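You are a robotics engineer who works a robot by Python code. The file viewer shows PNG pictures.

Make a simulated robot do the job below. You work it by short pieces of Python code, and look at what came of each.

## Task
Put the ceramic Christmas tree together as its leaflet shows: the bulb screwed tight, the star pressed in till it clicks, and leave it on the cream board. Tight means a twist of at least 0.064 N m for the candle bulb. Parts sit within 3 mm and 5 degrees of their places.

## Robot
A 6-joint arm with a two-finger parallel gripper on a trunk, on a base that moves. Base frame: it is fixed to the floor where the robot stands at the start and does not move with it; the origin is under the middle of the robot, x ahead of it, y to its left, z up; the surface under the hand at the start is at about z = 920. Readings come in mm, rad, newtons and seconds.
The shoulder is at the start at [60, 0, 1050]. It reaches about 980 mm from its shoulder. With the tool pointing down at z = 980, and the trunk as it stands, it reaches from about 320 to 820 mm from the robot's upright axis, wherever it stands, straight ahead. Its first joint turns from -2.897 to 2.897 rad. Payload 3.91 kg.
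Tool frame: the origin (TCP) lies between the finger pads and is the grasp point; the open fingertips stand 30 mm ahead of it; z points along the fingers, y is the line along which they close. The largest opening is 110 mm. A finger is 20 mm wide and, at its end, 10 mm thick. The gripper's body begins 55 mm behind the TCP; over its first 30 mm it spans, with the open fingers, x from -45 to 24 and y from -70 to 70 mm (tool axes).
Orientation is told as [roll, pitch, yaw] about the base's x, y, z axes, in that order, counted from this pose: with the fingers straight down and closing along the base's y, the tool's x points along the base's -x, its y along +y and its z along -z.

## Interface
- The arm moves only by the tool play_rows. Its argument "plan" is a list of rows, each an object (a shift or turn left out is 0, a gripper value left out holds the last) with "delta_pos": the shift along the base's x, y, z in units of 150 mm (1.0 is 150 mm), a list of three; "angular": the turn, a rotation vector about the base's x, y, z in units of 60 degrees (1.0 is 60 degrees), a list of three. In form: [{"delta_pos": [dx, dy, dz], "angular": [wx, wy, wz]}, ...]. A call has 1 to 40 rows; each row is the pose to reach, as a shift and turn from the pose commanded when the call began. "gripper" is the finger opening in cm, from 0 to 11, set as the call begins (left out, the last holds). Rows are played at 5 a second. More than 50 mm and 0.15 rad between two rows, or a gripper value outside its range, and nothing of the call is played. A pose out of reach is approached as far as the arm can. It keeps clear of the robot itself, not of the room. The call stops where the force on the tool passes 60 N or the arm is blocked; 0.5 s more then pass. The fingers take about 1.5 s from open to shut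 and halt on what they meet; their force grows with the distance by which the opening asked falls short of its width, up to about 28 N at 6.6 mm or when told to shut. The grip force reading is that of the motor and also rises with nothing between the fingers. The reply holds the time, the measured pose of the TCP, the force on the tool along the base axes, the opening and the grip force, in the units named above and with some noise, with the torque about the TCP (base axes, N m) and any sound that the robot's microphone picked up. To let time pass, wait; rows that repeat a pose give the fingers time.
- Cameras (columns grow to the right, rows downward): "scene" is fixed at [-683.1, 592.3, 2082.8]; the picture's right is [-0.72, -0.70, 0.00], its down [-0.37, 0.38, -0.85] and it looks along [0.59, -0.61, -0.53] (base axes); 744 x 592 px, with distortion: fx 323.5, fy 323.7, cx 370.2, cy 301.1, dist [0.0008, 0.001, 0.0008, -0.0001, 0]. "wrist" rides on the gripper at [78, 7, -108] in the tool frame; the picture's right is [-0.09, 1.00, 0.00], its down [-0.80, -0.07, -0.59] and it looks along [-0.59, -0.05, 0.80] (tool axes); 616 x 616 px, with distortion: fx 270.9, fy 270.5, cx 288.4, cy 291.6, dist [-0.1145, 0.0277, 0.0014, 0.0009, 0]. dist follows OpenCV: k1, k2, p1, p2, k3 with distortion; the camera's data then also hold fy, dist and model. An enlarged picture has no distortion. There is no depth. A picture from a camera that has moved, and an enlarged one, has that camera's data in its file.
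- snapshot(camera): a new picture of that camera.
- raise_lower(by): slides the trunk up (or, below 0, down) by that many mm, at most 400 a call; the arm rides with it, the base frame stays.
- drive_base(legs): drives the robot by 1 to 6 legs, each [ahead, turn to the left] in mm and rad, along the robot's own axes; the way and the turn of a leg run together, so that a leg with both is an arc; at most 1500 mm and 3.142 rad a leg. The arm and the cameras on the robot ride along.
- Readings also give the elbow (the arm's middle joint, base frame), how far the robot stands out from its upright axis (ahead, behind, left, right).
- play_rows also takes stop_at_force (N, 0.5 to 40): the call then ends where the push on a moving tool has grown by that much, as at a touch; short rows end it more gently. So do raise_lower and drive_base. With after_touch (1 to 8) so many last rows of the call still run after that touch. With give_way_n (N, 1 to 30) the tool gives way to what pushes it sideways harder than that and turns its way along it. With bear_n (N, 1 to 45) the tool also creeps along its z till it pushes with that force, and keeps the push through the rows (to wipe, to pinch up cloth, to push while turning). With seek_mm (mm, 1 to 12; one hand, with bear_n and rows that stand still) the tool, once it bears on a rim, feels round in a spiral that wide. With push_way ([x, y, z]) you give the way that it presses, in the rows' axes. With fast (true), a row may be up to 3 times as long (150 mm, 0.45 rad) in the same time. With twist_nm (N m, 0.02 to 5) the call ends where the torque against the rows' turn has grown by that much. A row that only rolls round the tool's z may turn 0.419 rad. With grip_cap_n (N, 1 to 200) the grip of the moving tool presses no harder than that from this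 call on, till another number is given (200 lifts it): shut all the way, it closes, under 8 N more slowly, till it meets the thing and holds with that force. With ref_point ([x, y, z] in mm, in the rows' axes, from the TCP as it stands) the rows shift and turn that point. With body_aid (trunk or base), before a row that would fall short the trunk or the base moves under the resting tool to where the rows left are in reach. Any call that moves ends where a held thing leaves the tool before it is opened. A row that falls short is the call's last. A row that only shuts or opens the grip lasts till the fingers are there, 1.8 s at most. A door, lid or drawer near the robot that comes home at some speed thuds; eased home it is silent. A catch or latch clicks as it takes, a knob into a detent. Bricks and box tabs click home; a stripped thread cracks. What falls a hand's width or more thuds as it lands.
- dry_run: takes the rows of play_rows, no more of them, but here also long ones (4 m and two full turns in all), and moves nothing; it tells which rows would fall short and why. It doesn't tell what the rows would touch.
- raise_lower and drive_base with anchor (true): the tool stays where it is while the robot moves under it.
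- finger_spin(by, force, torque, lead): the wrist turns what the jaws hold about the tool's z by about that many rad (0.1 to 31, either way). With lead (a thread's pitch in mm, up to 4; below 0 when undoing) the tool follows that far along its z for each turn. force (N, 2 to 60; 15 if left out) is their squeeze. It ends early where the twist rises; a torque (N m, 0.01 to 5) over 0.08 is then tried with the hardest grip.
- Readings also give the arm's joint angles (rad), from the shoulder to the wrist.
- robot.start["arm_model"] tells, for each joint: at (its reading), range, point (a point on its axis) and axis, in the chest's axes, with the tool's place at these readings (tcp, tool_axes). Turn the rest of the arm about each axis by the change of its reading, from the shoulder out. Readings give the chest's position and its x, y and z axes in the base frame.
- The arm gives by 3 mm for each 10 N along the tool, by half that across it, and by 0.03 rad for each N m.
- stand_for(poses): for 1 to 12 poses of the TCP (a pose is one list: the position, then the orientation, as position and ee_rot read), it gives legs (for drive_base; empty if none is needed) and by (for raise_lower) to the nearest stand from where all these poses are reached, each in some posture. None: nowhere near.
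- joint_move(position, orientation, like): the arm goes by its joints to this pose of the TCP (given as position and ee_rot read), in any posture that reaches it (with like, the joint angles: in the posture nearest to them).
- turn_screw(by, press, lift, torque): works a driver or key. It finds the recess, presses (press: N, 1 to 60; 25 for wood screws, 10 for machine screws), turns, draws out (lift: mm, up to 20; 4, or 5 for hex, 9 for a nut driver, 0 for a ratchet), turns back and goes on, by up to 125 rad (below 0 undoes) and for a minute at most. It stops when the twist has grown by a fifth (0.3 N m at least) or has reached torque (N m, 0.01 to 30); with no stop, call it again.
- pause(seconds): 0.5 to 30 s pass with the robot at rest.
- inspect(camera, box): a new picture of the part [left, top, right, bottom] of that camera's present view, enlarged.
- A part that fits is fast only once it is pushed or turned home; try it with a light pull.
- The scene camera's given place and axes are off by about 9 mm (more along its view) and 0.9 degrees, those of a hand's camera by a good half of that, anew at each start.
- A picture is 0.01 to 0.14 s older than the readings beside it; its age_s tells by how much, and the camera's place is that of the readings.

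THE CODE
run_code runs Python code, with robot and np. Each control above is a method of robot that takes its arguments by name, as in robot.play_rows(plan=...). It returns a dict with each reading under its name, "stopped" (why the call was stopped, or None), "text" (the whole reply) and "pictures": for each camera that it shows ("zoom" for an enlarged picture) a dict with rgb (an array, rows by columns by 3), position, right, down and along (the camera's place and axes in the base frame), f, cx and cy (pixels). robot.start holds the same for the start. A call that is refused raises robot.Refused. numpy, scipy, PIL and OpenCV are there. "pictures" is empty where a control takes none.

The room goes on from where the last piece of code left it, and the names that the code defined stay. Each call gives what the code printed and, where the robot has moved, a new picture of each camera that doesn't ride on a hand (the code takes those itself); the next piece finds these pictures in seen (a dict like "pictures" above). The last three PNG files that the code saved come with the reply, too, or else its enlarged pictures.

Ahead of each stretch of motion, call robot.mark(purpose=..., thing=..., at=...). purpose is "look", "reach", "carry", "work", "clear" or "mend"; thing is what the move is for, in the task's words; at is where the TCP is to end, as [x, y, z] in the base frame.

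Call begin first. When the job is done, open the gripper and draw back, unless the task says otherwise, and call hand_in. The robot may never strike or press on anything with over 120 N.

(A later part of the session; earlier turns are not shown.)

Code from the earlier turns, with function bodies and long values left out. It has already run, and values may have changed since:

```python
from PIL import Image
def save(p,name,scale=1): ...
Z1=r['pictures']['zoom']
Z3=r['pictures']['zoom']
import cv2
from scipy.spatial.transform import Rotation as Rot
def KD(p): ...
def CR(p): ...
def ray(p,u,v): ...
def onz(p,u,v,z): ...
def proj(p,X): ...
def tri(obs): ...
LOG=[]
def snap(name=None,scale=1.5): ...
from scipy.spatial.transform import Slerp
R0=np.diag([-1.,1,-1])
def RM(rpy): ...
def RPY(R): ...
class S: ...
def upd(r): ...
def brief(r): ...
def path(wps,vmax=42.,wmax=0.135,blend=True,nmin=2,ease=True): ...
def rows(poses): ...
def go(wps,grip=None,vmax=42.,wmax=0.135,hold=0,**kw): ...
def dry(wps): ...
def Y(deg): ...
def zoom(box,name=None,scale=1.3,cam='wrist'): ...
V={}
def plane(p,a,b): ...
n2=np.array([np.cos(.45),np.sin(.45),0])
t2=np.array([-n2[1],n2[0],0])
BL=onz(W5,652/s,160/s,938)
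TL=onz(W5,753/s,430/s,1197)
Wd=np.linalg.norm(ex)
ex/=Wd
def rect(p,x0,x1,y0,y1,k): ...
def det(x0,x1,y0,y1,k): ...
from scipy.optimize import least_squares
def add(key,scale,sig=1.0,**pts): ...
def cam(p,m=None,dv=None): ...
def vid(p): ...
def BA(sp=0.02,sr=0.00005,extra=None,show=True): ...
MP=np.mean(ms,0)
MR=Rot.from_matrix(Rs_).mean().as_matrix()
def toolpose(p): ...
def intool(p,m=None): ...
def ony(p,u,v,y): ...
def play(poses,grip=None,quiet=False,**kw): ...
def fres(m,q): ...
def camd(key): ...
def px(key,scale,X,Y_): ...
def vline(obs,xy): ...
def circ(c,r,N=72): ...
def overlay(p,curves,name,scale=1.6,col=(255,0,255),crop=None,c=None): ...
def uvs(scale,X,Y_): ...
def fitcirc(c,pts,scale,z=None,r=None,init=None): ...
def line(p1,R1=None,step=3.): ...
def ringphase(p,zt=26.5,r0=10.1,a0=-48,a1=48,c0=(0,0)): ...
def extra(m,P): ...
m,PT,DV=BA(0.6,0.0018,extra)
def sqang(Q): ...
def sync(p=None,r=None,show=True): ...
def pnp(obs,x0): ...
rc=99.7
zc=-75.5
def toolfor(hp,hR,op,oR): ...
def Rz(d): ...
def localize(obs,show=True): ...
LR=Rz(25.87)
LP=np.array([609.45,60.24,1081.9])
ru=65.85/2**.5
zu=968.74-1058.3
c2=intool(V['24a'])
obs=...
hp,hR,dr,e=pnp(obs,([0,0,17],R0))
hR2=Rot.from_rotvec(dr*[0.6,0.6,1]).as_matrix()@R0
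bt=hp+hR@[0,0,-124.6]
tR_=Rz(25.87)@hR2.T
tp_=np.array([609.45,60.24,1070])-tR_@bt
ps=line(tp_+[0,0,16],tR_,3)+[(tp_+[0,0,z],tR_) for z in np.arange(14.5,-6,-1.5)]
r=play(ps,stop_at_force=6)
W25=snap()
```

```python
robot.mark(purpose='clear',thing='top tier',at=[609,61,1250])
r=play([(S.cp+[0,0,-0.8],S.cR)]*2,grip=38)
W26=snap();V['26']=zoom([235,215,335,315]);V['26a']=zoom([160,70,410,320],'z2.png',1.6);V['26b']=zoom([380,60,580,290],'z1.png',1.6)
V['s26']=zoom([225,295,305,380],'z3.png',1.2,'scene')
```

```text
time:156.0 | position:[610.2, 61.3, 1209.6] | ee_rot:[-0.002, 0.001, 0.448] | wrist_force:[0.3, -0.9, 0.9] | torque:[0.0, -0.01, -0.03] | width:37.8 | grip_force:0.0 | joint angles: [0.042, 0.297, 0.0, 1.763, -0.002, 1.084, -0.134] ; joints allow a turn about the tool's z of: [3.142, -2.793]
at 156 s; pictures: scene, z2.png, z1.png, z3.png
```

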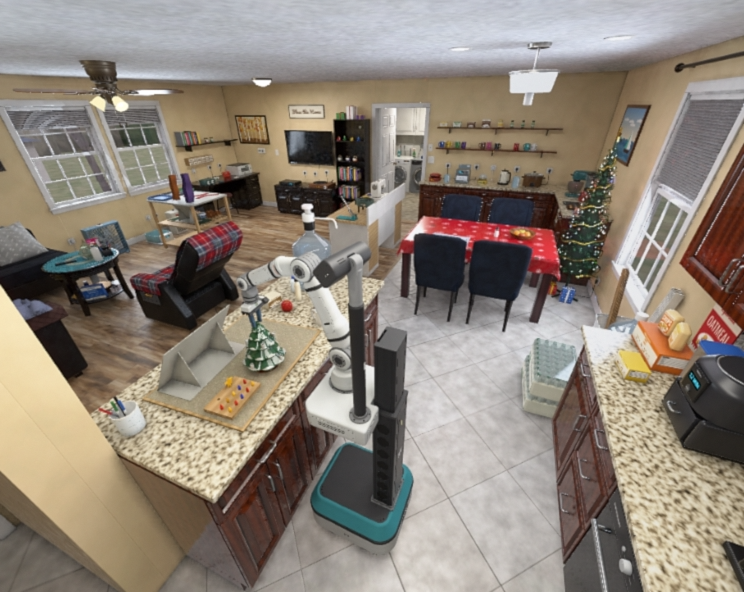

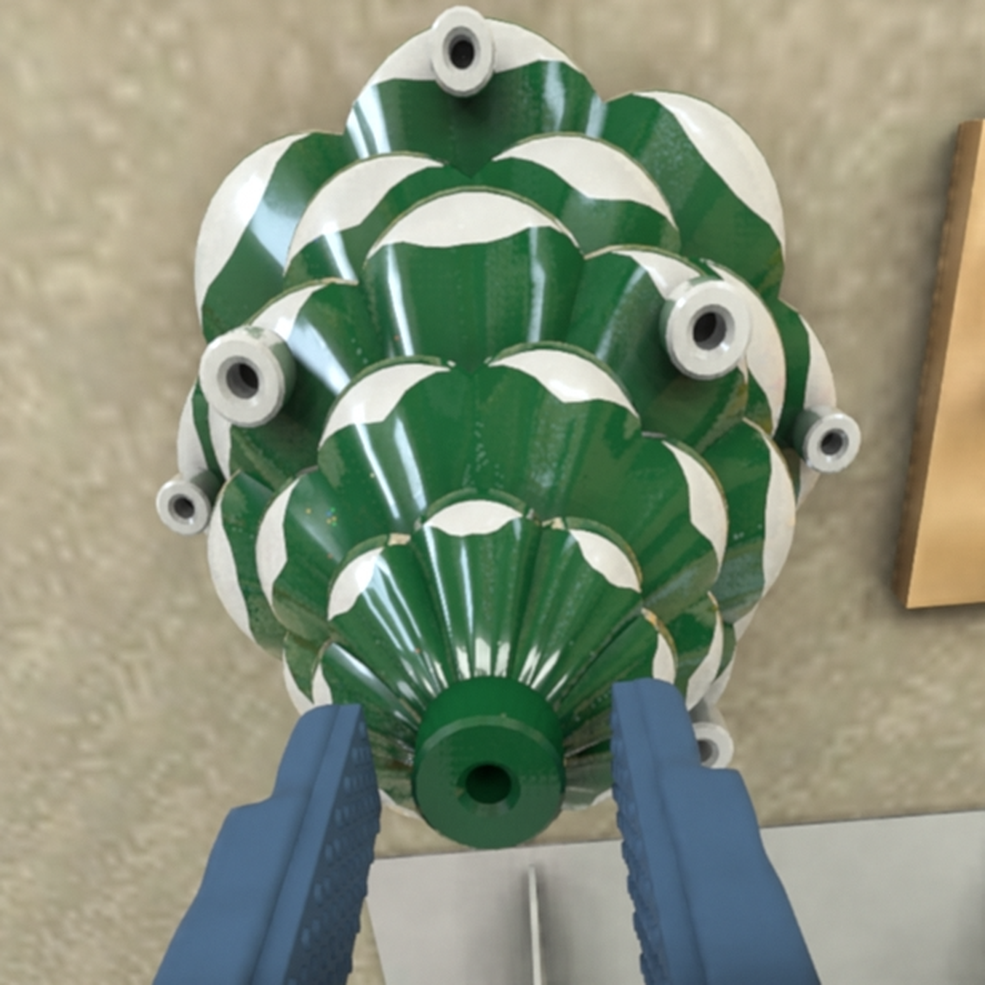

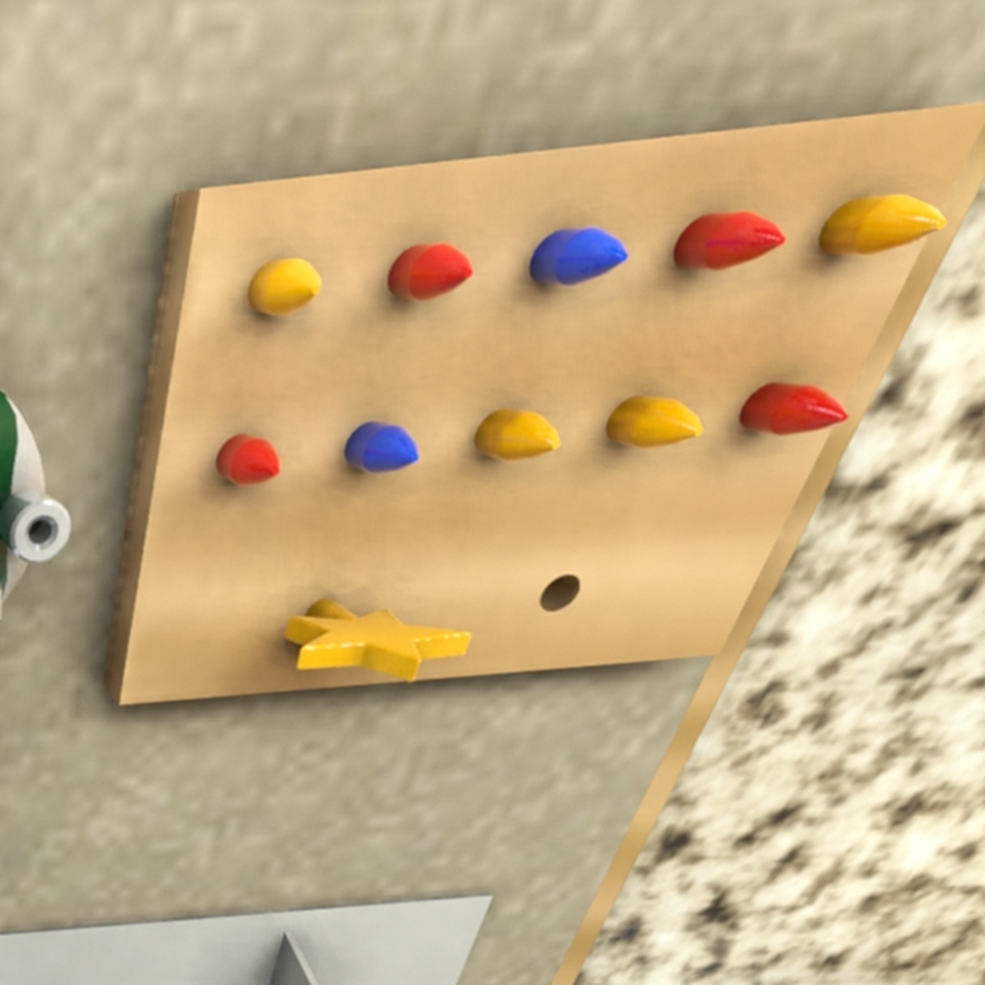

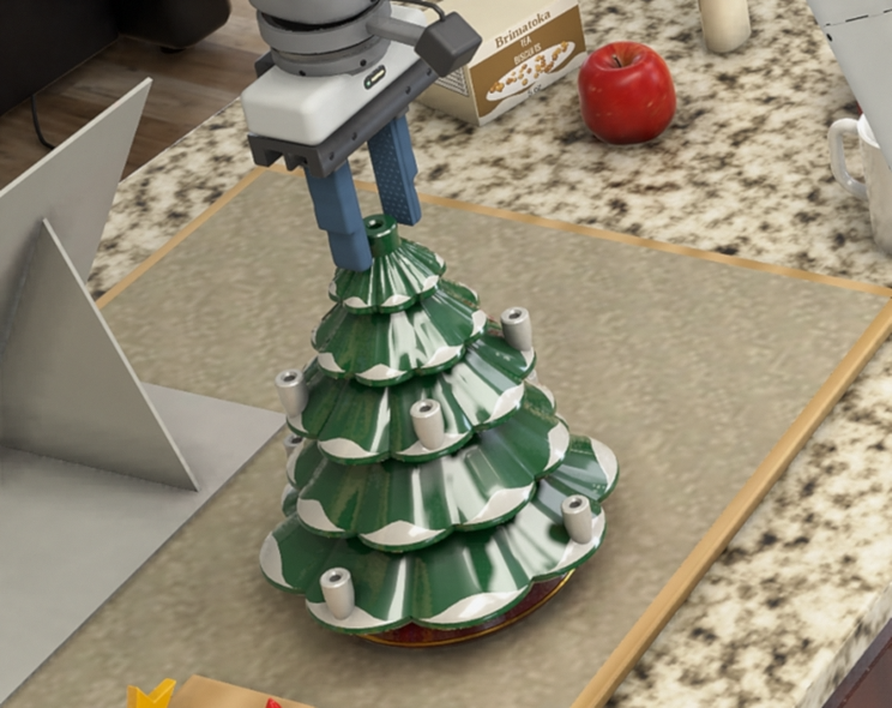

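```python
localize([('26a','Lnear',461,51,1.6),('26a','Lleft',832,441,1.6),('26a','Lright',182,506,1.6)]+[('26b',k_,X,Y_,1.6) for k_,(X,Y_) in dict(B1=(200,188),B2=(120,705),ST2=(492,894),Y1=(316,290),R2=(468,271),Bl2=(624,256),R3=(781,239),Y4=(941,222),R1=(276,465),Bl1=(414,455),Y2=(555,441),Y3=(699,428),R4=(843,415)).items()])
c2=camd('26a')
obs=[(c2,X,*uvs(1.6,*p)) for X,p in [((-ru,ru,zu),(708,328)),((-ru,-ru,zu),(241,378)),((ru,ru,zu),(700,749)),((0,0,0),(488,786))]]
UP,UR,dr,e=pnp(obs,([609,60,1194],Rz(25.87)));print(UP,dr*1000,e)
ang=25.87+np.degrees(dr[2]);UC=UP+UR@[0,0,zu];print(UC,ang)
for nm,X in dict(Unl=(-ru,ru,0),Unr=(-ru,-ru,0),Ufl=(ru,ru,0),Ufr=(ru,-ru,0)).items(): PT[nm]=UC+Rz(ang)@X;print(nm,PT[nm])
PT['KN']=np.r_[UC[:2],UP[2]]
# scene camera correction
so=[('s26',1.2,'Lleft',335,579),('s26',1.2,'Lnear',575,505),('s26',1.2,'Unl',425,409),('s26',1.2,'Unr',514,316),('s26',1.2,'Ufl',289,378),('s26',1.2,'KN',378,223),('s3',1.3,'ST',210,430),('s3',1.3,'SK',379,507),('s3',1.3,'T1',283,326),('s3',1.3,'T2',403,249),('s3',1.3,'C1',598,411),('s3',1.3,'C2',797,303),('s3',1.3,'C3',464,311),('Z3',1.3,'B1',836,268),('Z3',1.3,'B2',506,180),('Z3',1.3,'B3',106,596),('Z3',1.3,'B4',467,708),('Z1',1.3,'ST2',380,736)]
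V['Z3']=Z3;V['Z1']=Z1
def fs(q): return np.concatenate([proj(cam(V[k_],q*[1,1,1,1e-3,1e-3,1e-3]),PT[nm])[0]-uvs(s_,X,Y_) for k_,s_,nm,X,Y_ in so]+[q[:3]/9,q[3:]/15])
sol=least_squares(fs,np.zeros(6));MS=sol.x*[1,1,1,1e-3,1e-3,1e-3];print(sol.x,np.abs(sol.fun[:-6]).max())
def scam(p): return cam(p,MS)
def box(x,y,z):
    P=np.array([[x[i],y[j],z[k]] for i,j,k in [(0,0,0),(1,0,0),(1,1,0),(0,1,0),(0,0,0),(0,0,1),(1,0,1),(1,0,0),(1,0,1),(1,1,1),(1,1,0),(1,1,1),(0,1,1),(0,1,0),(0,1,1),(0,0,1)]],float);return P
def gripcurves(w):
    cs=[box((-24,24),(-70,70),(-55,-70)),box((-24,24),(-66,66),(-70,-100)),box((-45,-24),(-20,20),(-62,-104))]
    for s_ in(-1,1): cs+=[box((-10,10),(s_*w/2,s_*(w/2+10)),(30,2)),box((-11,11),(s_*w/2,s_*(w/2+16)),(2,-55))]
    cs+=[circ([0,0,z],r_) for z,r_ in [(-100,33),(-122,38),(-150,42)]]
    cs.append(box((-15,15),(-14,14),(-30,0))@MR.T+MP)
    return cs
SK_=[(109,969),(89,1019),(74,1071),(53,1114),(35,1151)]
cs=[c_@S.cR.T+S.cp for c_ in gripcurves(38)]+[circ([*UC[:2],z],r_) for r_,z in SK_]
V['s26g']=zoom([228,275,288,335],None,1,'scene')
overlay(V['s26g'],cs,'z1.png',1.6,c=scam(V['s26g']));overlay(V['s26'],cs,'z2.png',1.6,c=scam(V['s26']));overlay(V['26a'],cs[-5:],'z3.png');
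```

```text
localized [ 609.96   60.87 1209.65] [ -1.97   1.93 447.37] res 3.25
[ 609.77   60.3  1192.36] [-0.85 -3.1   3.  ] 0.4273006747120007
[ 610.05   60.22 1102.8 ] 26.042155622947043
Unl [ 547.77   81.61 1102.8 ]
Unr [ 588.66   -2.06 1102.8 ]
Ufl [ 631.44  122.5  1102.8 ]
Ufr [ 672.33   38.83 1102.8 ]
[  5.6   -6.18 -10.65  14.59  -6.89   7.43] 2.7950636643192865
at 156 s; pictures: z1.png, z2.png, z3.png
```

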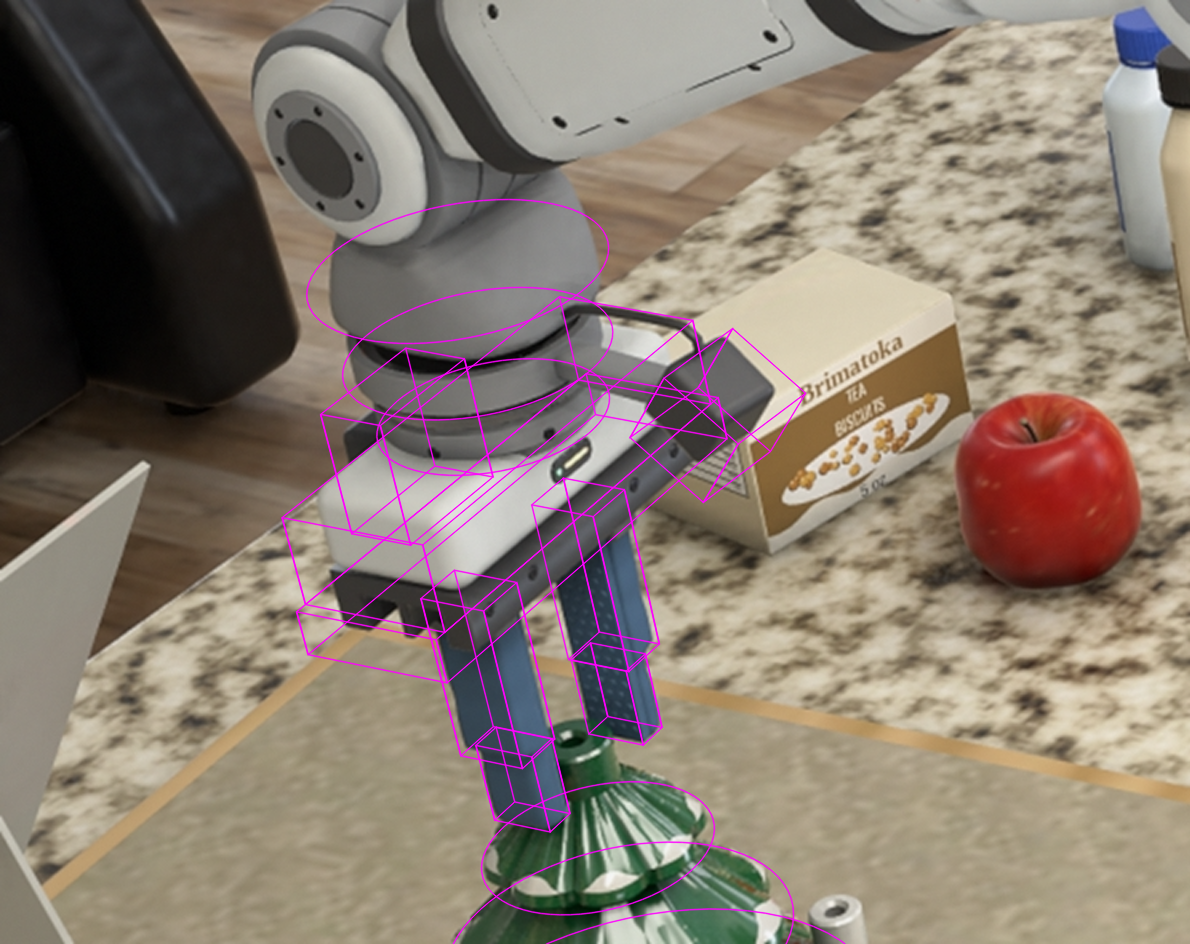

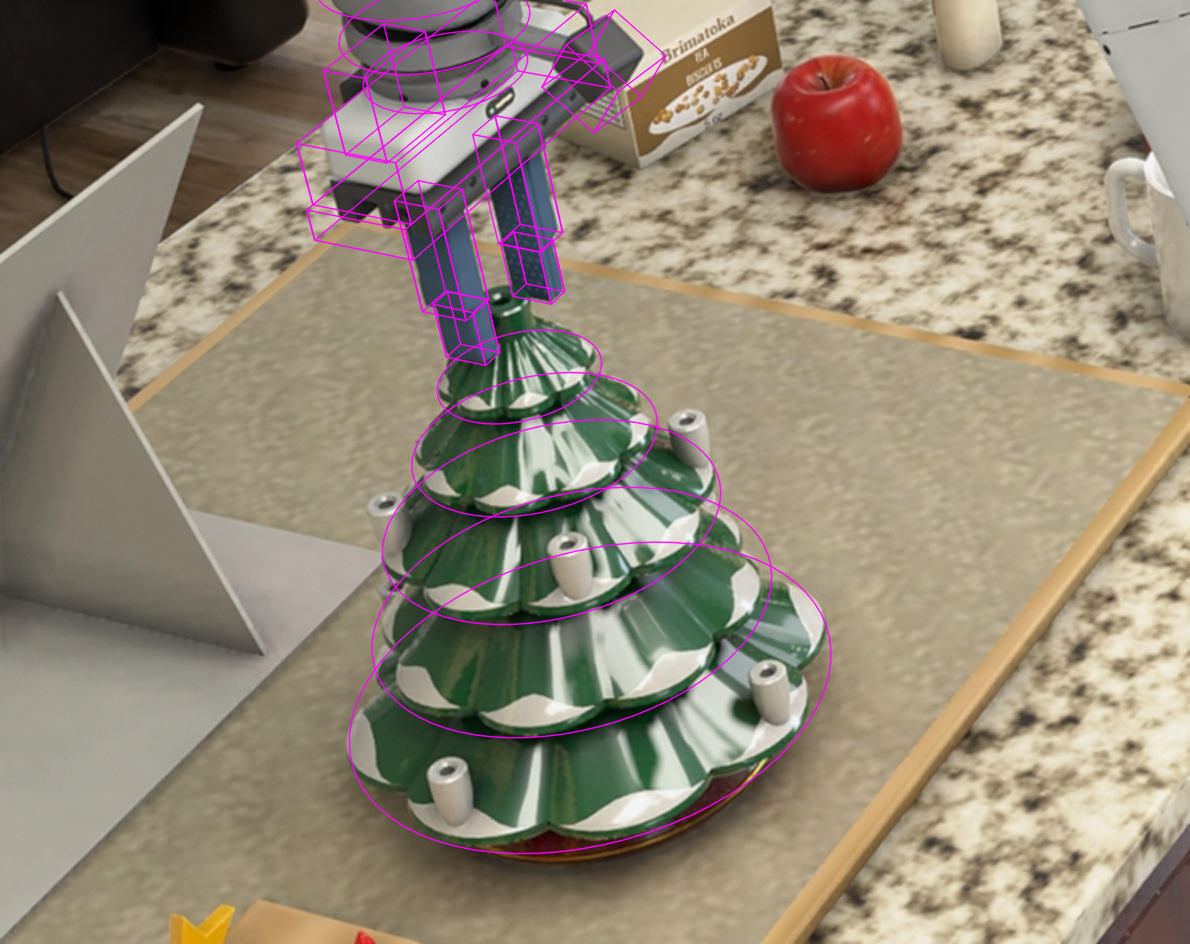

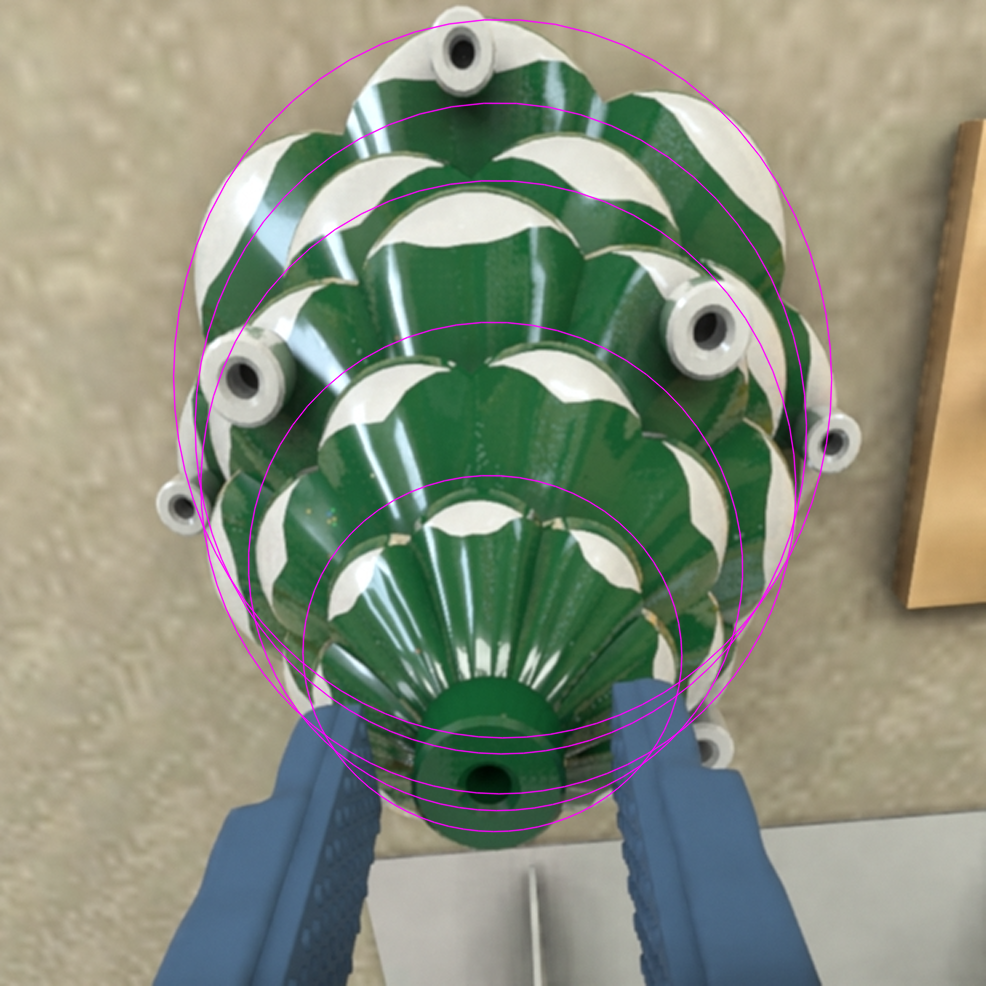

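```python
LPROF=[(0,6.1),(11,6.5),(20,4.0),(27.9,0.9)]
cs=[]
for k_ in ['Y1','R2','R1','Bl1','Bl2']:
    cs+=[circ([*PT[k_][:2],952+z],r_) for z,r_ in LPROF]
a=overlay(V['6a'],cs,None,3.2,crop=(350,350,1350,1350));b=overlay(V['21b'],cs,None,3.2,crop=(700,300,1700,1300))
Image.fromarray(np.hstack([a,b])).save('z1.png')
```

```text
at 156 s; pictures: z1.png
```

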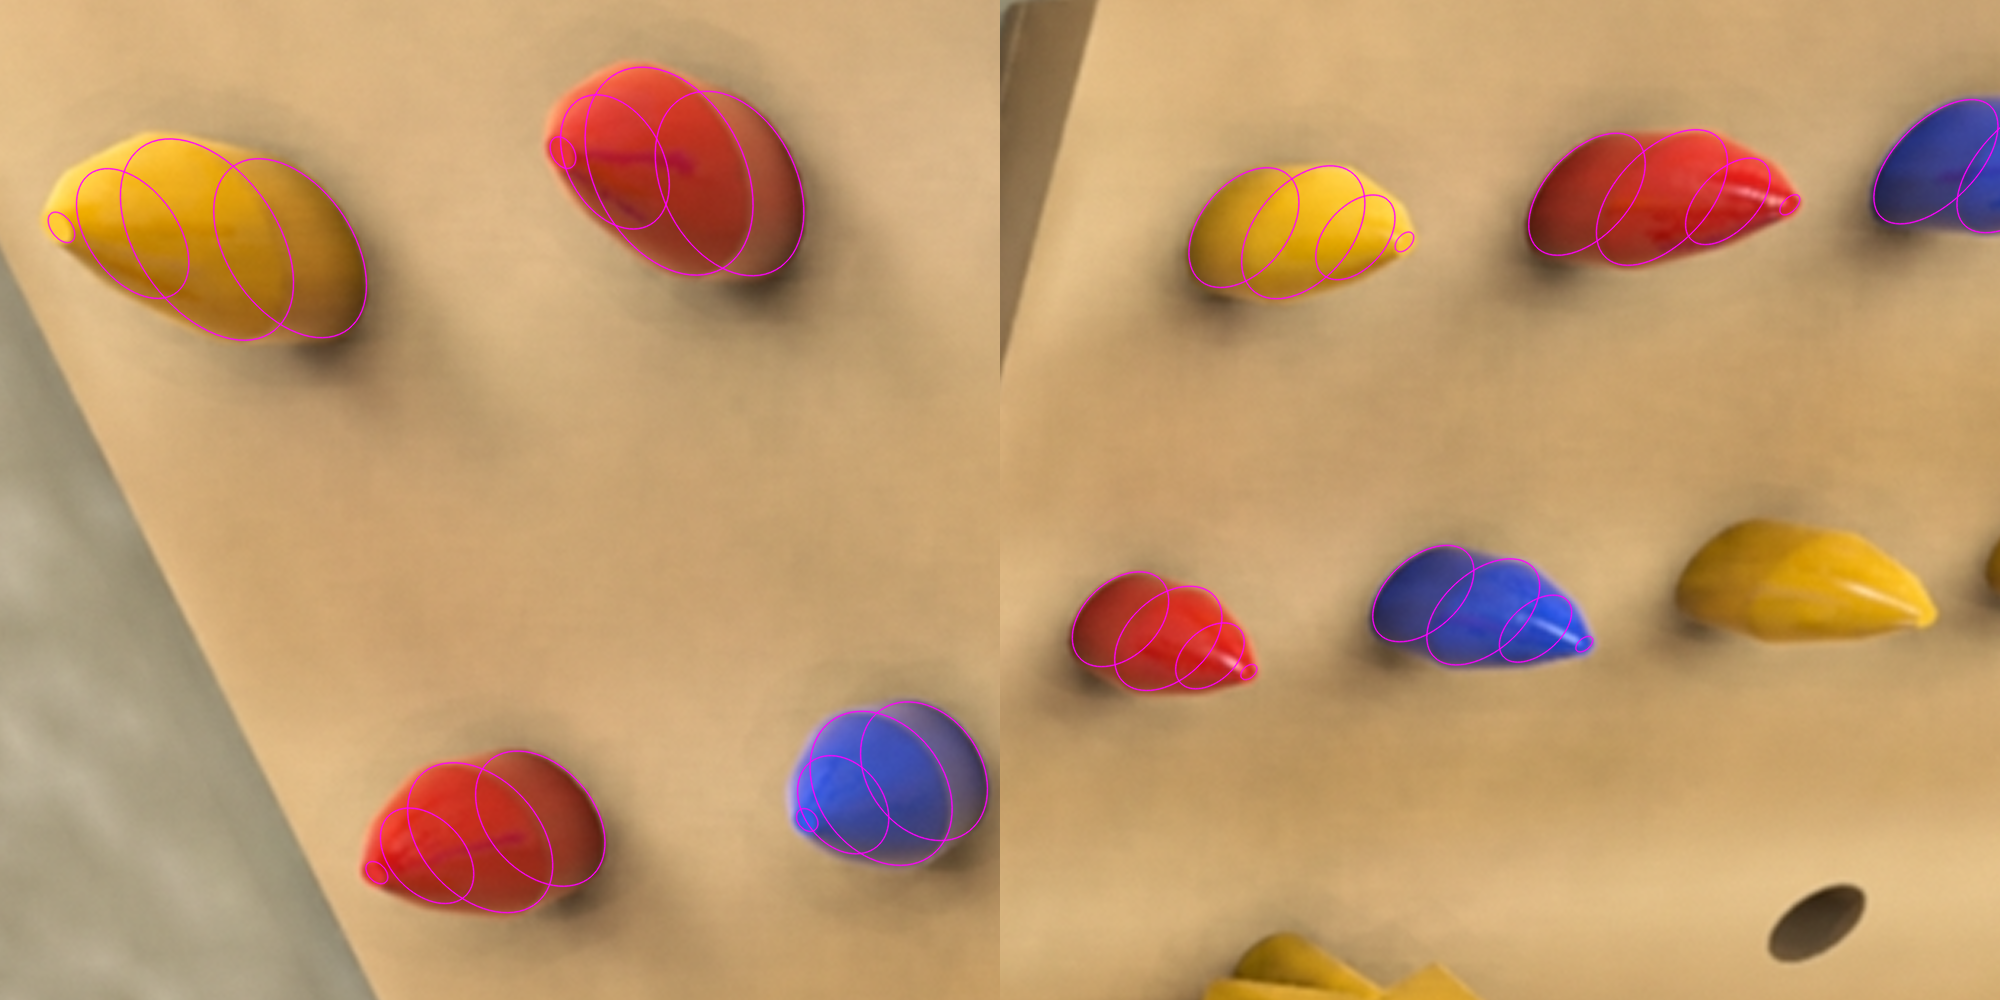

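```python
LPROF=[(0,6.1),(11.5,6.6),(20.5,4.2),(28,0.9)]
TCX=np.array([609.7,60.25]);A0=25.9
for k_ in ['Lfar','Lnear','Lleft','Lright']: PT[k_][2]=1005.8
def rev(c,prof,step=3.):
    out=[]
    for (z0,r0_),(z1,r1_) in zip(prof[:-1],prof[1:]):
        for f in np.linspace(0,1,max(2,int(np.hypot(z1-z0,r1_-r0_)/step)+1)):
            r_=r0_+f*(r1_-r0_);out.append(circ([c[0],c[1],z0+f*(z1-z0)],r_,max(6,int(6.28*r_/step))))
    return np.vstack(out)
tree=rev(TCX,[(968,107),(973,107),(1017,62),(1017,85),(1022,85),(1067,36),(1067,73),(1072,73),(1112,34),(1112,50),(1117,50),(1149,22),(1149,33),(1154,33),(1177,12),(1192.5,12),(1192.5,0)],4)
CUPS=['Lright','Lnear','Lleft','Lfar','Ufl','Unl','Unr','Ufr']
cups={k_:rev(PT[k_],[(PT[k_][2]-25,6),(PT[k_][2],8),(PT[k_][2],3)]) for k_ in CUPS}
def quad(a,b,c_,step=8):
    u=np.linspace(0,1,int(np.linalg.norm(b-a)/step)+2);v=np.linspace(0,1,int(np.linalg.norm(c_-a)/step)+2)
    return (a+u[:,None,None]*(b-a)+v[None,:,None]*(c_-a)).reshape(-1,3)
stand=[quad(TL,BL,TL+ex*Wd)]
for f0 in (np.array([795.5,143.7,934.5]),np.array([681.4,374.7,934.5])):
    b0=f0+n2*172;tp0=b0+(TL-BL)*0.76;q=quad(b0,f0,tp0);stand.append(q[((q-f0)@np.cross(t2,tp0-f0))*((b0-f0)@np.cross(t2,tp0-f0))>=0])
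stand=np.vstack(stand)
blk=quad(PT['B1'],PT['B2'],PT['B4'],4)
LIGHT={k_:np.r_[PT[k_][:2],952.0] for k_ in ['R1','R2','R3','R4','Y1','Y2','Y3','Y4','Bl1','Bl2']}
STAR=np.array([559.5,275.5,952.0])
def starpts(c): return np.vstack([quad(c+[0,0,12]-t2*25+n2*s_,c+[0,0,12]+t2*25+n2*s_,c+[0,0,64]-t2*25+n2*s_,4) for s_ in(-4,4)])
def sdbox(P,x,y,z):
    lo=np.array([min(x),min(y),min(z)]);hi=np.array([max(x),max(y),max(z)]);d=np.maximum(lo-P,P-hi)
    return np.linalg.norm(np.maximum(d,0),axis=1)+np.minimum(d.max(1),0)
def sdcyl(P,r_,z0,z1,c=(0,0)):
    d=np.stack([np.hypot(P[:,0]-c[0],P[:,1]-c[1])-r_,np.maximum(z0-P[:,2],P[:,2]-z1)],1);return np.linalg.norm(np.maximum(d,0),axis=1)+np.minimum(d.max(1),0)
def clear(p,R,w,skip=(),held=None):
    O=dict(tree=tree,stand=stand,block=blk,star=starpts(STAR));O.update({'cup'+k_:v for k_,v in cups.items()})
    O.update({k_:rev(v,[(v[2]+z,r_) for z,r_ in LPROF]) for k_,v in LIGHT.items()})
    out=[]
    for nm,P in O.items():
        if nm in skip: continue
        Q=(P-p)@R;Q=Q[np.linalg.norm(Q-[0,0,-90],axis=1)<260]
        if not len(Q): continue
        parts=dict(body=sdbox(Q,(-24,24),(-60,60),(-55,-100)),motor=sdbox(Q,(-45,-24),(-22,22),(-55,-104)),wrist=sdcyl(Q,42,-250,-100),
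          cam=sdbox((Q-MP)@MR,(-15,15),(-14,14),(-28,3)),arm=sdbox(Q,(30,90),(-5,18),(-115,-140)))
        Qa=Q*[1,0,1]+np.abs(Q)*[0,1,0]
        parts['finger']=np.minimum(sdbox(Qa,(-10,10),(w/2,w/2+11),(30,2)),sdbox(Qa,(-11,11),(w/2,w/2+17),(2,-55)))
        if held is not None: parts['held']=np.minimum(sdcyl(Q,6.6,5,34,(-1.5,0)),sdcyl(Q,3,34,46,(-3.5,0)))
        for k_,d in parts.items(): out.append((round(float(d.min()),1),nm,k_))
    return sorted(out)[:3]
TILT=6
def RT(yaw,tilt=TILT): return Rz(yaw)@Rot.from_euler('y',-tilt,degrees=True).as_matrix()@R0
GB=np.array([-1.0,0,22.5])   # belly of the light in the tool frame
def tcp_for(P,R): return np.array(P)+[0,0,11.5]-R@GB
JOBS=[('R2',72,'Lright',115.9),('R3',55,'Lnear',25.9),('R4',-20,'Lleft',-64.1),('R1',-105,'Lfar',-143),('Y1',-120,'Ufl',-109),('Y2',-64,'Unl',-19),('Y3',26,'Unr',71),('Y4',105,'Ufr',161)]
for l,yp,cu,yc in JOBS:
    print(l,clear(tcp_for(LIGHT[l],RT(yp)),RT(yp),23,skip=(l,'block')));print('   ',cu,clear(tcp_for(PT[cu],RT(yc)),RT(yc),20,skip=('cup'+cu,)))
```

```text
R2 [(12.0, 'Y1', 'finger'), (13.8, 'Bl2', 'finger'), (17.6, 'Bl1', 'finger')]
    Lright [(6.1, 'tree', 'finger'), (12.3, 'tree', 'motor'), (21.7, 'cupUnr', 'motor')]
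R3 [(8.1, 'Bl2', 'finger'), (10.0, 'Y4', 'finger'), (23.4, 'Y3', 'finger')]
    Lnear [(6.4, 'tree', 'finger'), (12.6, 'tree', 'motor'), (22.3, 'cupUnl', 'motor')]
R4 [(13.7, 'Y3', 'finger'), (15.8, 'Y4', 'finger'), (30.0, 'R3', 'finger')]
    Lleft [(6.3, 'tree', 'finger'), (12.5, 'tree', 'motor'), (22.4, 'cupUnl', 'motor')]
R1 [(13.0, 'Bl1', 'finger'), (16.8, 'Y1', 'finger'), (24.4, 'star', 'body')]
    Lfar [(3.5, 'tree', 'finger'), (11.0, 'tree', 'motor'), (20.6, 'cupUfl', 'body')]
Y1 [(9.2, 'R2', 'finger'), (19.7, 'R1', 'finger'), (41.7, 'tree', 'body')]
    Ufl [(7.5, 'tree', 'finger'), (18.7, 'tree', 'motor'), (39.3, 'tree', 'body')]
Y2 [(15.9, 'Bl2', 'finger'), (21.8, 'star', 'finger'), (24.4, 'Y3', 'finger')]
    Unl [(7.2, 'tree', 'finger'), (18.3, 'tree', 'motor'), (38.9, 'tree', 'body')]
Y3 [(10.8, 'Y2', 'finger'), (11.0, 'R4', 'finger'), (29.4, 'R3', 'finger')]
    Unr [(7.4, 'tree', 'finger'), (18.5, 'tree', 'motor'), (39.0, 'tree', 'body')]
Y4 [(15.2, 'R4', 'finger'), (22.0, 'R3', 'finger'), (26.6, 'Y3', 'finger')]
    Ufr [(7.7, 'tree', 'finger'), (18.9, 'tree', 'motor'), (39.4, 'tree', 'body')]
at 156 s; pictures: none, as the robot has not moved
```

```python
def checkpath(ps,w,skip=(),held=None):
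    best=[]
    prev=(S.cp,S.cR)
    for i,(p,R) in enumerate(ps):
        for f in (0.5,1):
            c_=clear(prev[0]+f*(p-prev[0]),R,w,skip,held)
            if c_: best.append(c_[0]+(i,))
        prev=(p,R)
    return sorted(best)[0]
def pol(a,r_,z): return np.array([TCX[0]+r_*np.cos(np.radians(a)),TCX[1]+r_*np.sin(np.radians(a)),z])
def feat(rgb,col):
    a=cv2.GaussianBlur(np.asarray(rgb).astype('float32'),(0,0),0.8);s_=a.sum(2)+20
    if col=='R': return (a[...,0]-np.maximum(a[...,1],a[...,2]))/s_-0.235
    return (np.minimum(a[...,0],a[...,1])-a[...,2])/s_-0.2
def lightpolys(c,P,R,stem=None):
    head=np.vstack([circ([0,0,z],r_,40) for z,r_ in LPROF])@R.T+P
    out=[cv2.convexHull(proj(c,head).astype('float32'))]
    if stem: out.append(cv2.convexHull(proj(c,np.vstack([circ([0,0,z],r_,30) for z,r_ in stem])@R.T+P).astype('float32')))
    return out
def fitlight(p,c,col,P0,R_,free,stem=None,name=None):
    """free: list of (direction vector or ('rot',axis), prior sigma)"""
    f_=feat(p['rgb'],col);mask=(f_>0).astype('uint8')
    uv=proj(c,P0+R_@[0,0,12])[0];nlab,lab=cv2.connectedComponents(mask)
    ys,xs=np.nonzero(mask);i=np.argmin((xs-uv[0])**2+(ys-uv[1])**2);m_=(lab==lab[ys[i],xs[i]]).astype('uint8')
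    m_=cv2.morphologyEx(m_,cv2.MORPH_CLOSE,np.ones((5,5),'uint8'))
    ct_=max(cv2.findContours(m_,cv2.RETR_EXTERNAL,cv2.CHAIN_APPROX_NONE)[0],key=len)[::4,0].astype(float)
    def pose(q):
        P=np.array(P0,float);R=R_
        for (d,sg),x in zip(free,q):
            if isinstance(d,tuple): dR=Rot.from_rotvec(np.array(d[1])*x*0.01).as_matrix();b=P+R@[0,0,11.5];R=dR@R;P=b-R@[0,0,11.5]
            else: P=P+np.array(d)*x
        return P,R
    def res(q):
        pl=lightpolys(c,*pose(q),stem)
        return np.array([max(cv2.pointPolygonTest(h_,(float(a),float(b)),True) for h_ in pl)-0.5 for a,b in ct_]+[x/sg*3 for (d,sg),x in zip(free,q)])
    q=np.zeros(len(free))
    for fs_ in (10,1.5): s_=least_squares(res,q,loss='cauchy',f_scale=fs_,diff_step=None,x_scale=1,jac=lambda q:np.stack([(res(q+0.02*e)-res(q-0.02*e))/0.04 for e in np.eye(len(q))],1));q=s_.x
    P,R=pose(q)
    if name:
        im=cv2.resize(np.asarray(p['rgb']).astype('uint8'),None,fx=1.6,fy=1.6,interpolation=cv2.INTER_CUBIC)
        for h_ in lightpolys(c,P,R,stem): cv2.polylines(im,[np.round(((h_[:,0]+.5)*1.6-.5)*16).astype(np.int32)],True,(0,255,255),1,cv2.LINE_AA,4)
        Image.fromarray(im).save(name)
    return P,R,q,np.median(np.abs(s_.fun))
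l,yp,cu,yc=JOBS[0]
G=tcp_for(LIGHT[l],RT(yp));print(G)
wp=[(S.cp+[0,0,36],S.cR),([500,200,1215],RT(55,3)),(G+[0,0,75],RT(yp)),(G+[0,0,30],RT(yp))]
ps=path(wp,vmax=40);ps+=[(G+[0,0,z],RT(yp)) for z in (20,11,5,1,0)]
print(len(ps),checkpath(ps,23,skip=('block',l,'tree')),checkpath(ps[3:],30,skip=('block',l)),[np.round(np.linalg.norm(b[0]-a[0])) for a,b in zip(ps[:-1],ps[1:])])
```

```text
[470.07 229.63 985.77]
18 (12.0, 'Y1', 'finger', 17) (3.6, 'tree', 'finger', 0) [np.float64(22.0), np.float64(36.0), np.float64(37.0), np.float64(37.0), np.float64(37.0), np.float64(35.0), np.float64(37.0), np.float64(37.0), np.float64(37.0), np.float64(37.0), np.float64(25.0), np.float64(12.0), np.float64(10.0), np.float64(9.0), np.float64(6.0), np.float64(4.0), np.float64(1.0)]
at 156 s; pictures: none, as the robot has not moved
```

```python
def path2(wps,vmax=42.,wmax=0.135,a0=8.,a1=5.,rad=35.):
    """rounded path; position corners are blended over rad mm; speed ramps up and down"""
    P=[S.cp]+[np.array(w[0],float) for w in wps];Rs=[S.cR]+[w[1] for w in wps]
    dp=[P[0]];rv=[np.zeros(3)];dR=[Rs[0]]
    for i in range(len(wps)):
        v=Rot.from_matrix(Rs[i+1]@Rs[i].T).as_rotvec();m=max(2,int(max(np.linalg.norm(P[i+1]-P[i]),np.linalg.norm(v)*vmax/wmax)))
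        for k in range(m): f=(k+1)/m;dp.append(P[i]+f*(P[i+1]-P[i]));dR.append(Rot.from_rotvec(v*f).as_matrix()@Rs[i])
    dp=np.array(dp);Q=Rot.from_matrix(dR).as_quat()
    for i in range(1,len(Q)):
        if Q[i]@Q[i-1]<0: Q[i]*=-1
    X=np.hstack([dp,Q]);Xs=X.copy();w=int(rad)
    for i in range(len(X)):
        h_=min(w,i//2,(len(X)-1-i)//2);Xs[i]=X[i-h_:i+h_+1].mean(0)
    dp=Xs[:,:3];RR=Rot.from_quat(Xs[:,3:])
    ds=np.maximum(np.linalg.norm(np.diff(dp,axis=0),axis=1),(RR[1:]*RR[:-1].inv()).magnitude()*vmax/wmax);s_=np.r_[0,np.cumsum(ds)];mid=(s_[1:]+s_[:-1])/2
    v=np.minimum(vmax,np.minimum(np.sqrt(2*a0*mid),np.sqrt(2*a1*(s_[-1]-mid))));tt=np.r_[0,np.cumsum(ds/v)]
    N=int(np.ceil(tt[-1]));ts=np.linspace(0,tt[-1],N+1)[1:]
    sl=Slerp(tt,RR)
    return [(np.array([np.interp(x,tt,dp[:,j]) for j in range(3)]),sl(min(x,tt[-1])).as_matrix()) for x in ts]
robot.mark(purpose='reach',thing='red light',at=[float(x) for x in G])
ps=path2([(S.cp+[0,0,36],S.cR),([515,178,1225],RT(52,3)),(G+[0,0,120],RT(yp)),(G+[0,0,55],RT(yp))]);print(len(ps),checkpath(ps,38))
r=play(ps)
W27=snap('w.png');print(toolpose(W27)[0],RPY(toolpose(W27)[1])*1000,RPY(RT(yp))*1000)
def around(X,half,p=None):
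    uv=proj(cam(p or LOG[-1]['p']),X)[0];return [uv[0]-half,uv[1]-half,uv[0]+half,uv[1]+half]
V['27']=zoom(around(LIGHT[l]+[0,0,12],30))
P,R_,q,e=fitlight(V['27'],cam(V['27']),'R',LIGHT[l],np.eye(3),[([1,0,0],3),([0,1,0],3)],name='z1.png');print(P,q,e)
```

```text
16 (6.6, 'tree', 'finger', 0)
time:160.2 | position:[468.3, 227.6, 1040.8] | ee_rot:[0.003, -0.102, 1.256] | wrist_force:[-0.4, 0.2, 0.0] | torque:[0.01, 0.01, 0.0] | width:37.8 | grip_force:0.1 | joint angles: [-0.389, 0.44, 0.0, 2.105, 0.11, 0.51, -0.604] ; joints allow a turn about the tool's z of: [3.491, -2.269]
[ 469.75  229.03 1040.47] [   3.05 -102.7  1255.92] [   0.   -104.72 1256.64]
[471.55 232.74 952.  ] [ 0.44 -0.07] 1.4412649134116826
at 160 s; pictures: scene, w.png, z1.png
```

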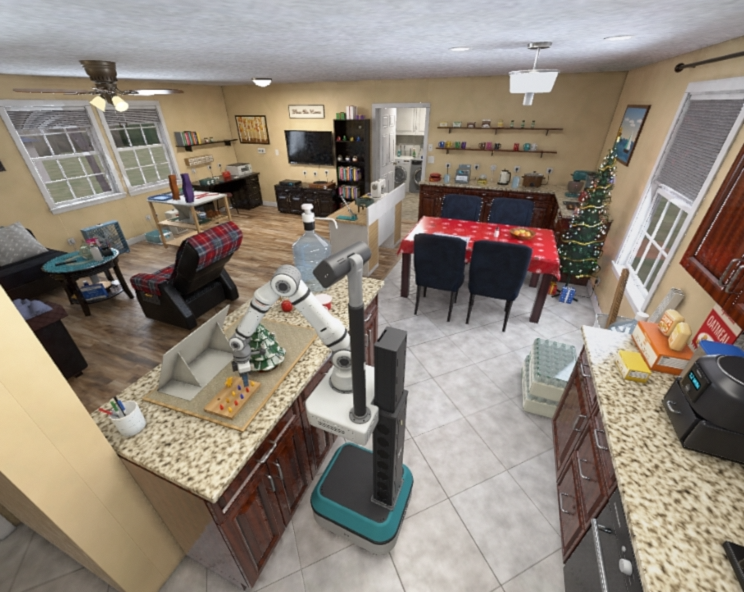

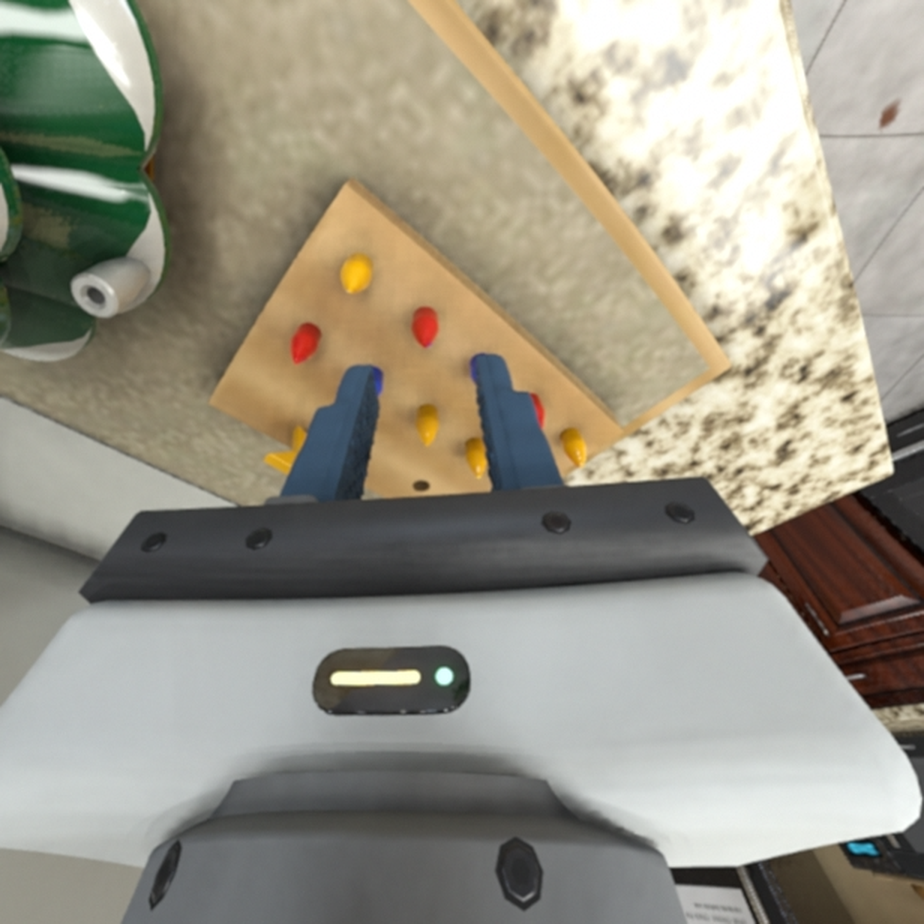

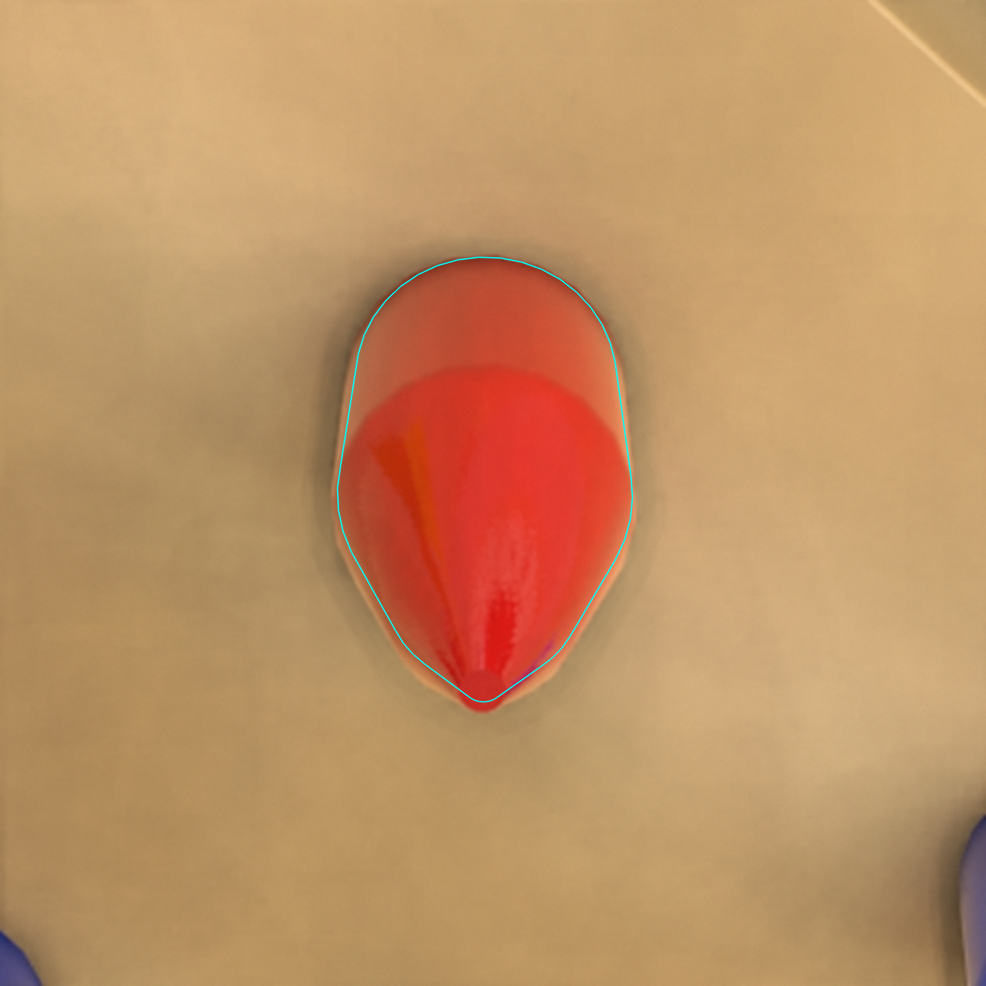

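```python
LPROF=[(0,6.15),(11.5,6.7),(20.5,4.5),(28.3,1.0)]
def camsync(p): S.cp,S.cR=toolpose(p)
camsync(W27)
G=tcp_for(P,RT(yp))
r=play(path2([(G,RT(yp))],a0=4,a1=3),grip=23)
W28=snap();print(toolpose(W28)[0]-G,S.p-G)
V['28']=zoom([250,225,320,295])
P,R_,q,e=fitlight(V['28'],cam(V['28']),'R',LIGHT[l],np.eye(3),[([1,0,0],3),([0,1,0],3)],name='z1.png');print(P,q,e)
tp,tR=toolpose(W28);print('belly in tool',tR.T@(P+[0,0,11.5]-tp))
```

```text
time:162.2 | position:[470.9, 229.1, 985.2] | ee_rot:[0.003, -0.102, 1.256] | wrist_force:[-0.5, 0.2, -1.1] | torque:[-0.02, 0.0, 0.01] | width:22.4 | grip_force:0.0 | joint angles: [-0.389, 0.559, 0.0, 2.114, 0.143, 0.384, -0.642] ; joints allow a turn about the tool's z of: [3.665, -2.269]
[ 0.26  0.27 -0.51] [ 0.39 -0.46 -0.57]
[471.68 232.93 952.  ] [0.57 0.12] 4.494649298356472
belly in tool [-0.96  0.03 21.98]
at 162 s; pictures: scene, z1.png
```

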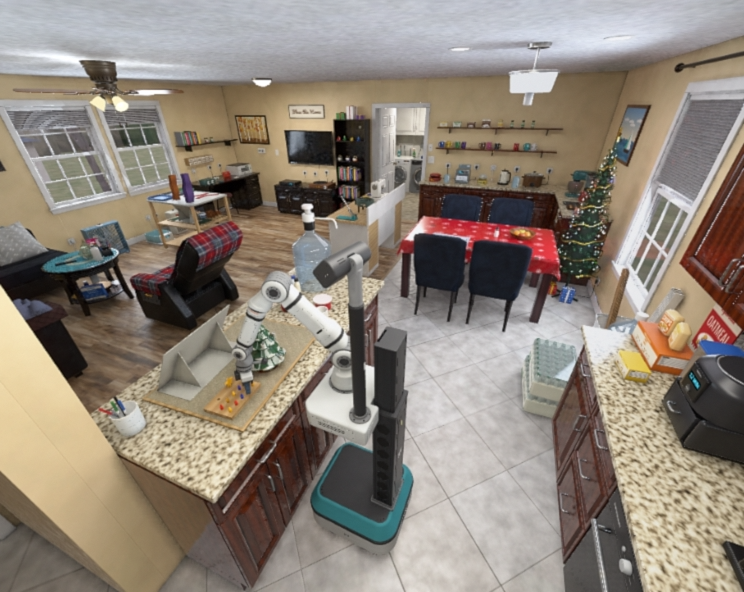

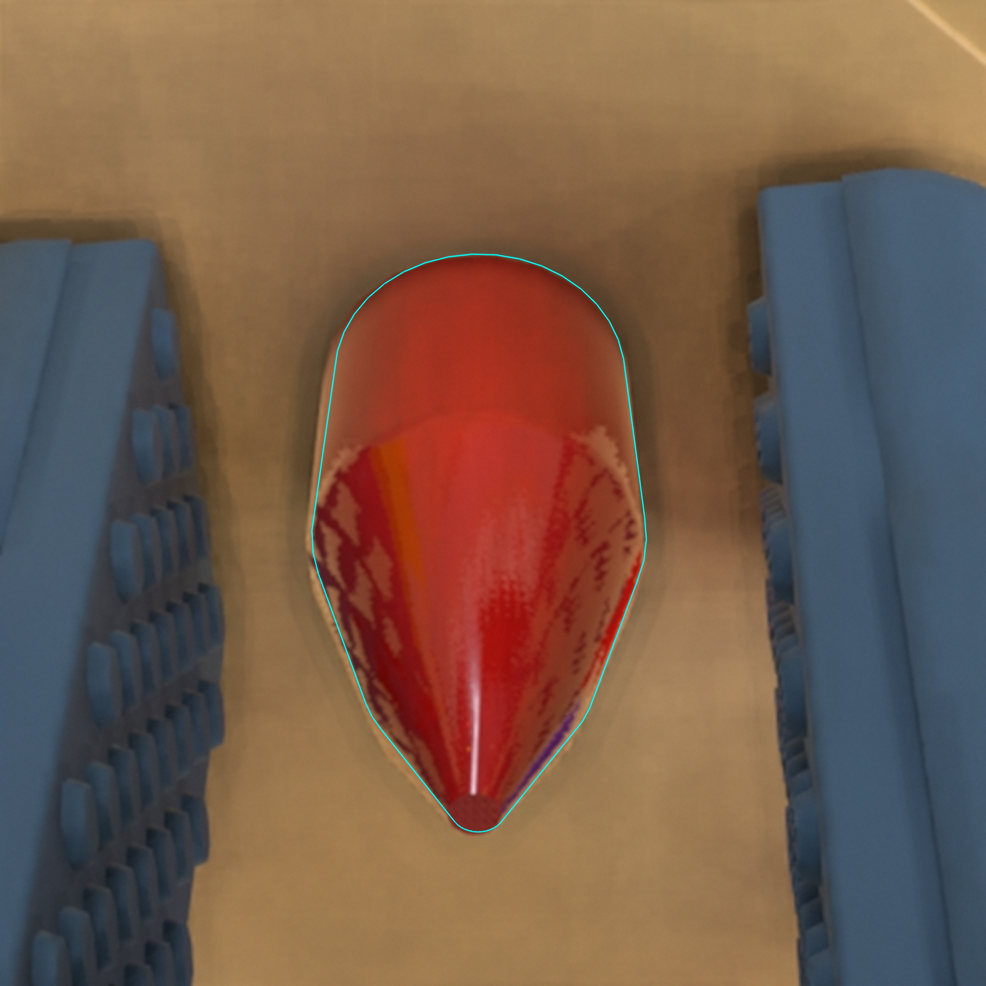

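```python
def outdir(cu): d=np.r_[PT[cu][:2]-TCX,0];return d/np.linalg.norm(d)
def carry(via,cu,yc,l,hov=21,doit=True):
    H=tcp_for(PT[cu],RT(yc))+[0,0,hov]
    wp=[(S.cp+[0,0,45],S.cR)]+via+[(H+outdir(cu)*16+[0,0,32],RT(yc)),(H,RT(yc))]
    ps=path2(wp,a0=6,a1=5,rad=28)
    LS=LIGHT.pop(l,None);cl=checkpath(ps[2:],13,held=True)
    d=robot.dry_run(plan=rows(ps))['text'];print(len(ps),cl,d)
    if cl[0]<2.5 or 'every row' not in d or not doit:
        if LS is not None: LIGHT[l]=LS
        return None
    robot.mark(purpose='carry',thing=('red' if l[0]=='R' else 'yellow')+' light',at=[float(x) for x in H-[0,0,hov]])
    return play(ps)
def closeup():
    r=play([(S.cp,S.cR)],grip=0,grip_cap_n=12);return 9<r['width']<15
if closeup():
    r=carry([(pol(150,185,1062),RT(80)),(pol(200,165,1070),RT(92)),(pol(255,155,1085),RT(106))],cu,yc,l)
    W29=snap('w.png');V['29']=zoom([250,205,320,275],'z1.png',1.6);V['s29']=zoom([225,295,305,380],'z3.png',1.2,'scene')
```

```text
time:163.7 | position:[471.5, 228.8, 986.4] | ee_rot:[0.003, -0.102, 1.256] | wrist_force:[-0.3, -0.1, 1.6] | torque:[0.0, 0.0, -0.01] | width:12.0 | grip_force:9.7 | mean force: [0.0, 0.06, 0.18] ; joint angles: [-0.389, 0.559, 0.0, 2.112, 0.143, 0.386, -0.642] ; joints allow a turn about the tool's z of: [3.665, -2.269]
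21 (2.4, 'block', 'held', 0) every row is in reach
at 164 s; pictures: scene, w.png, z1.png, z3.png
```

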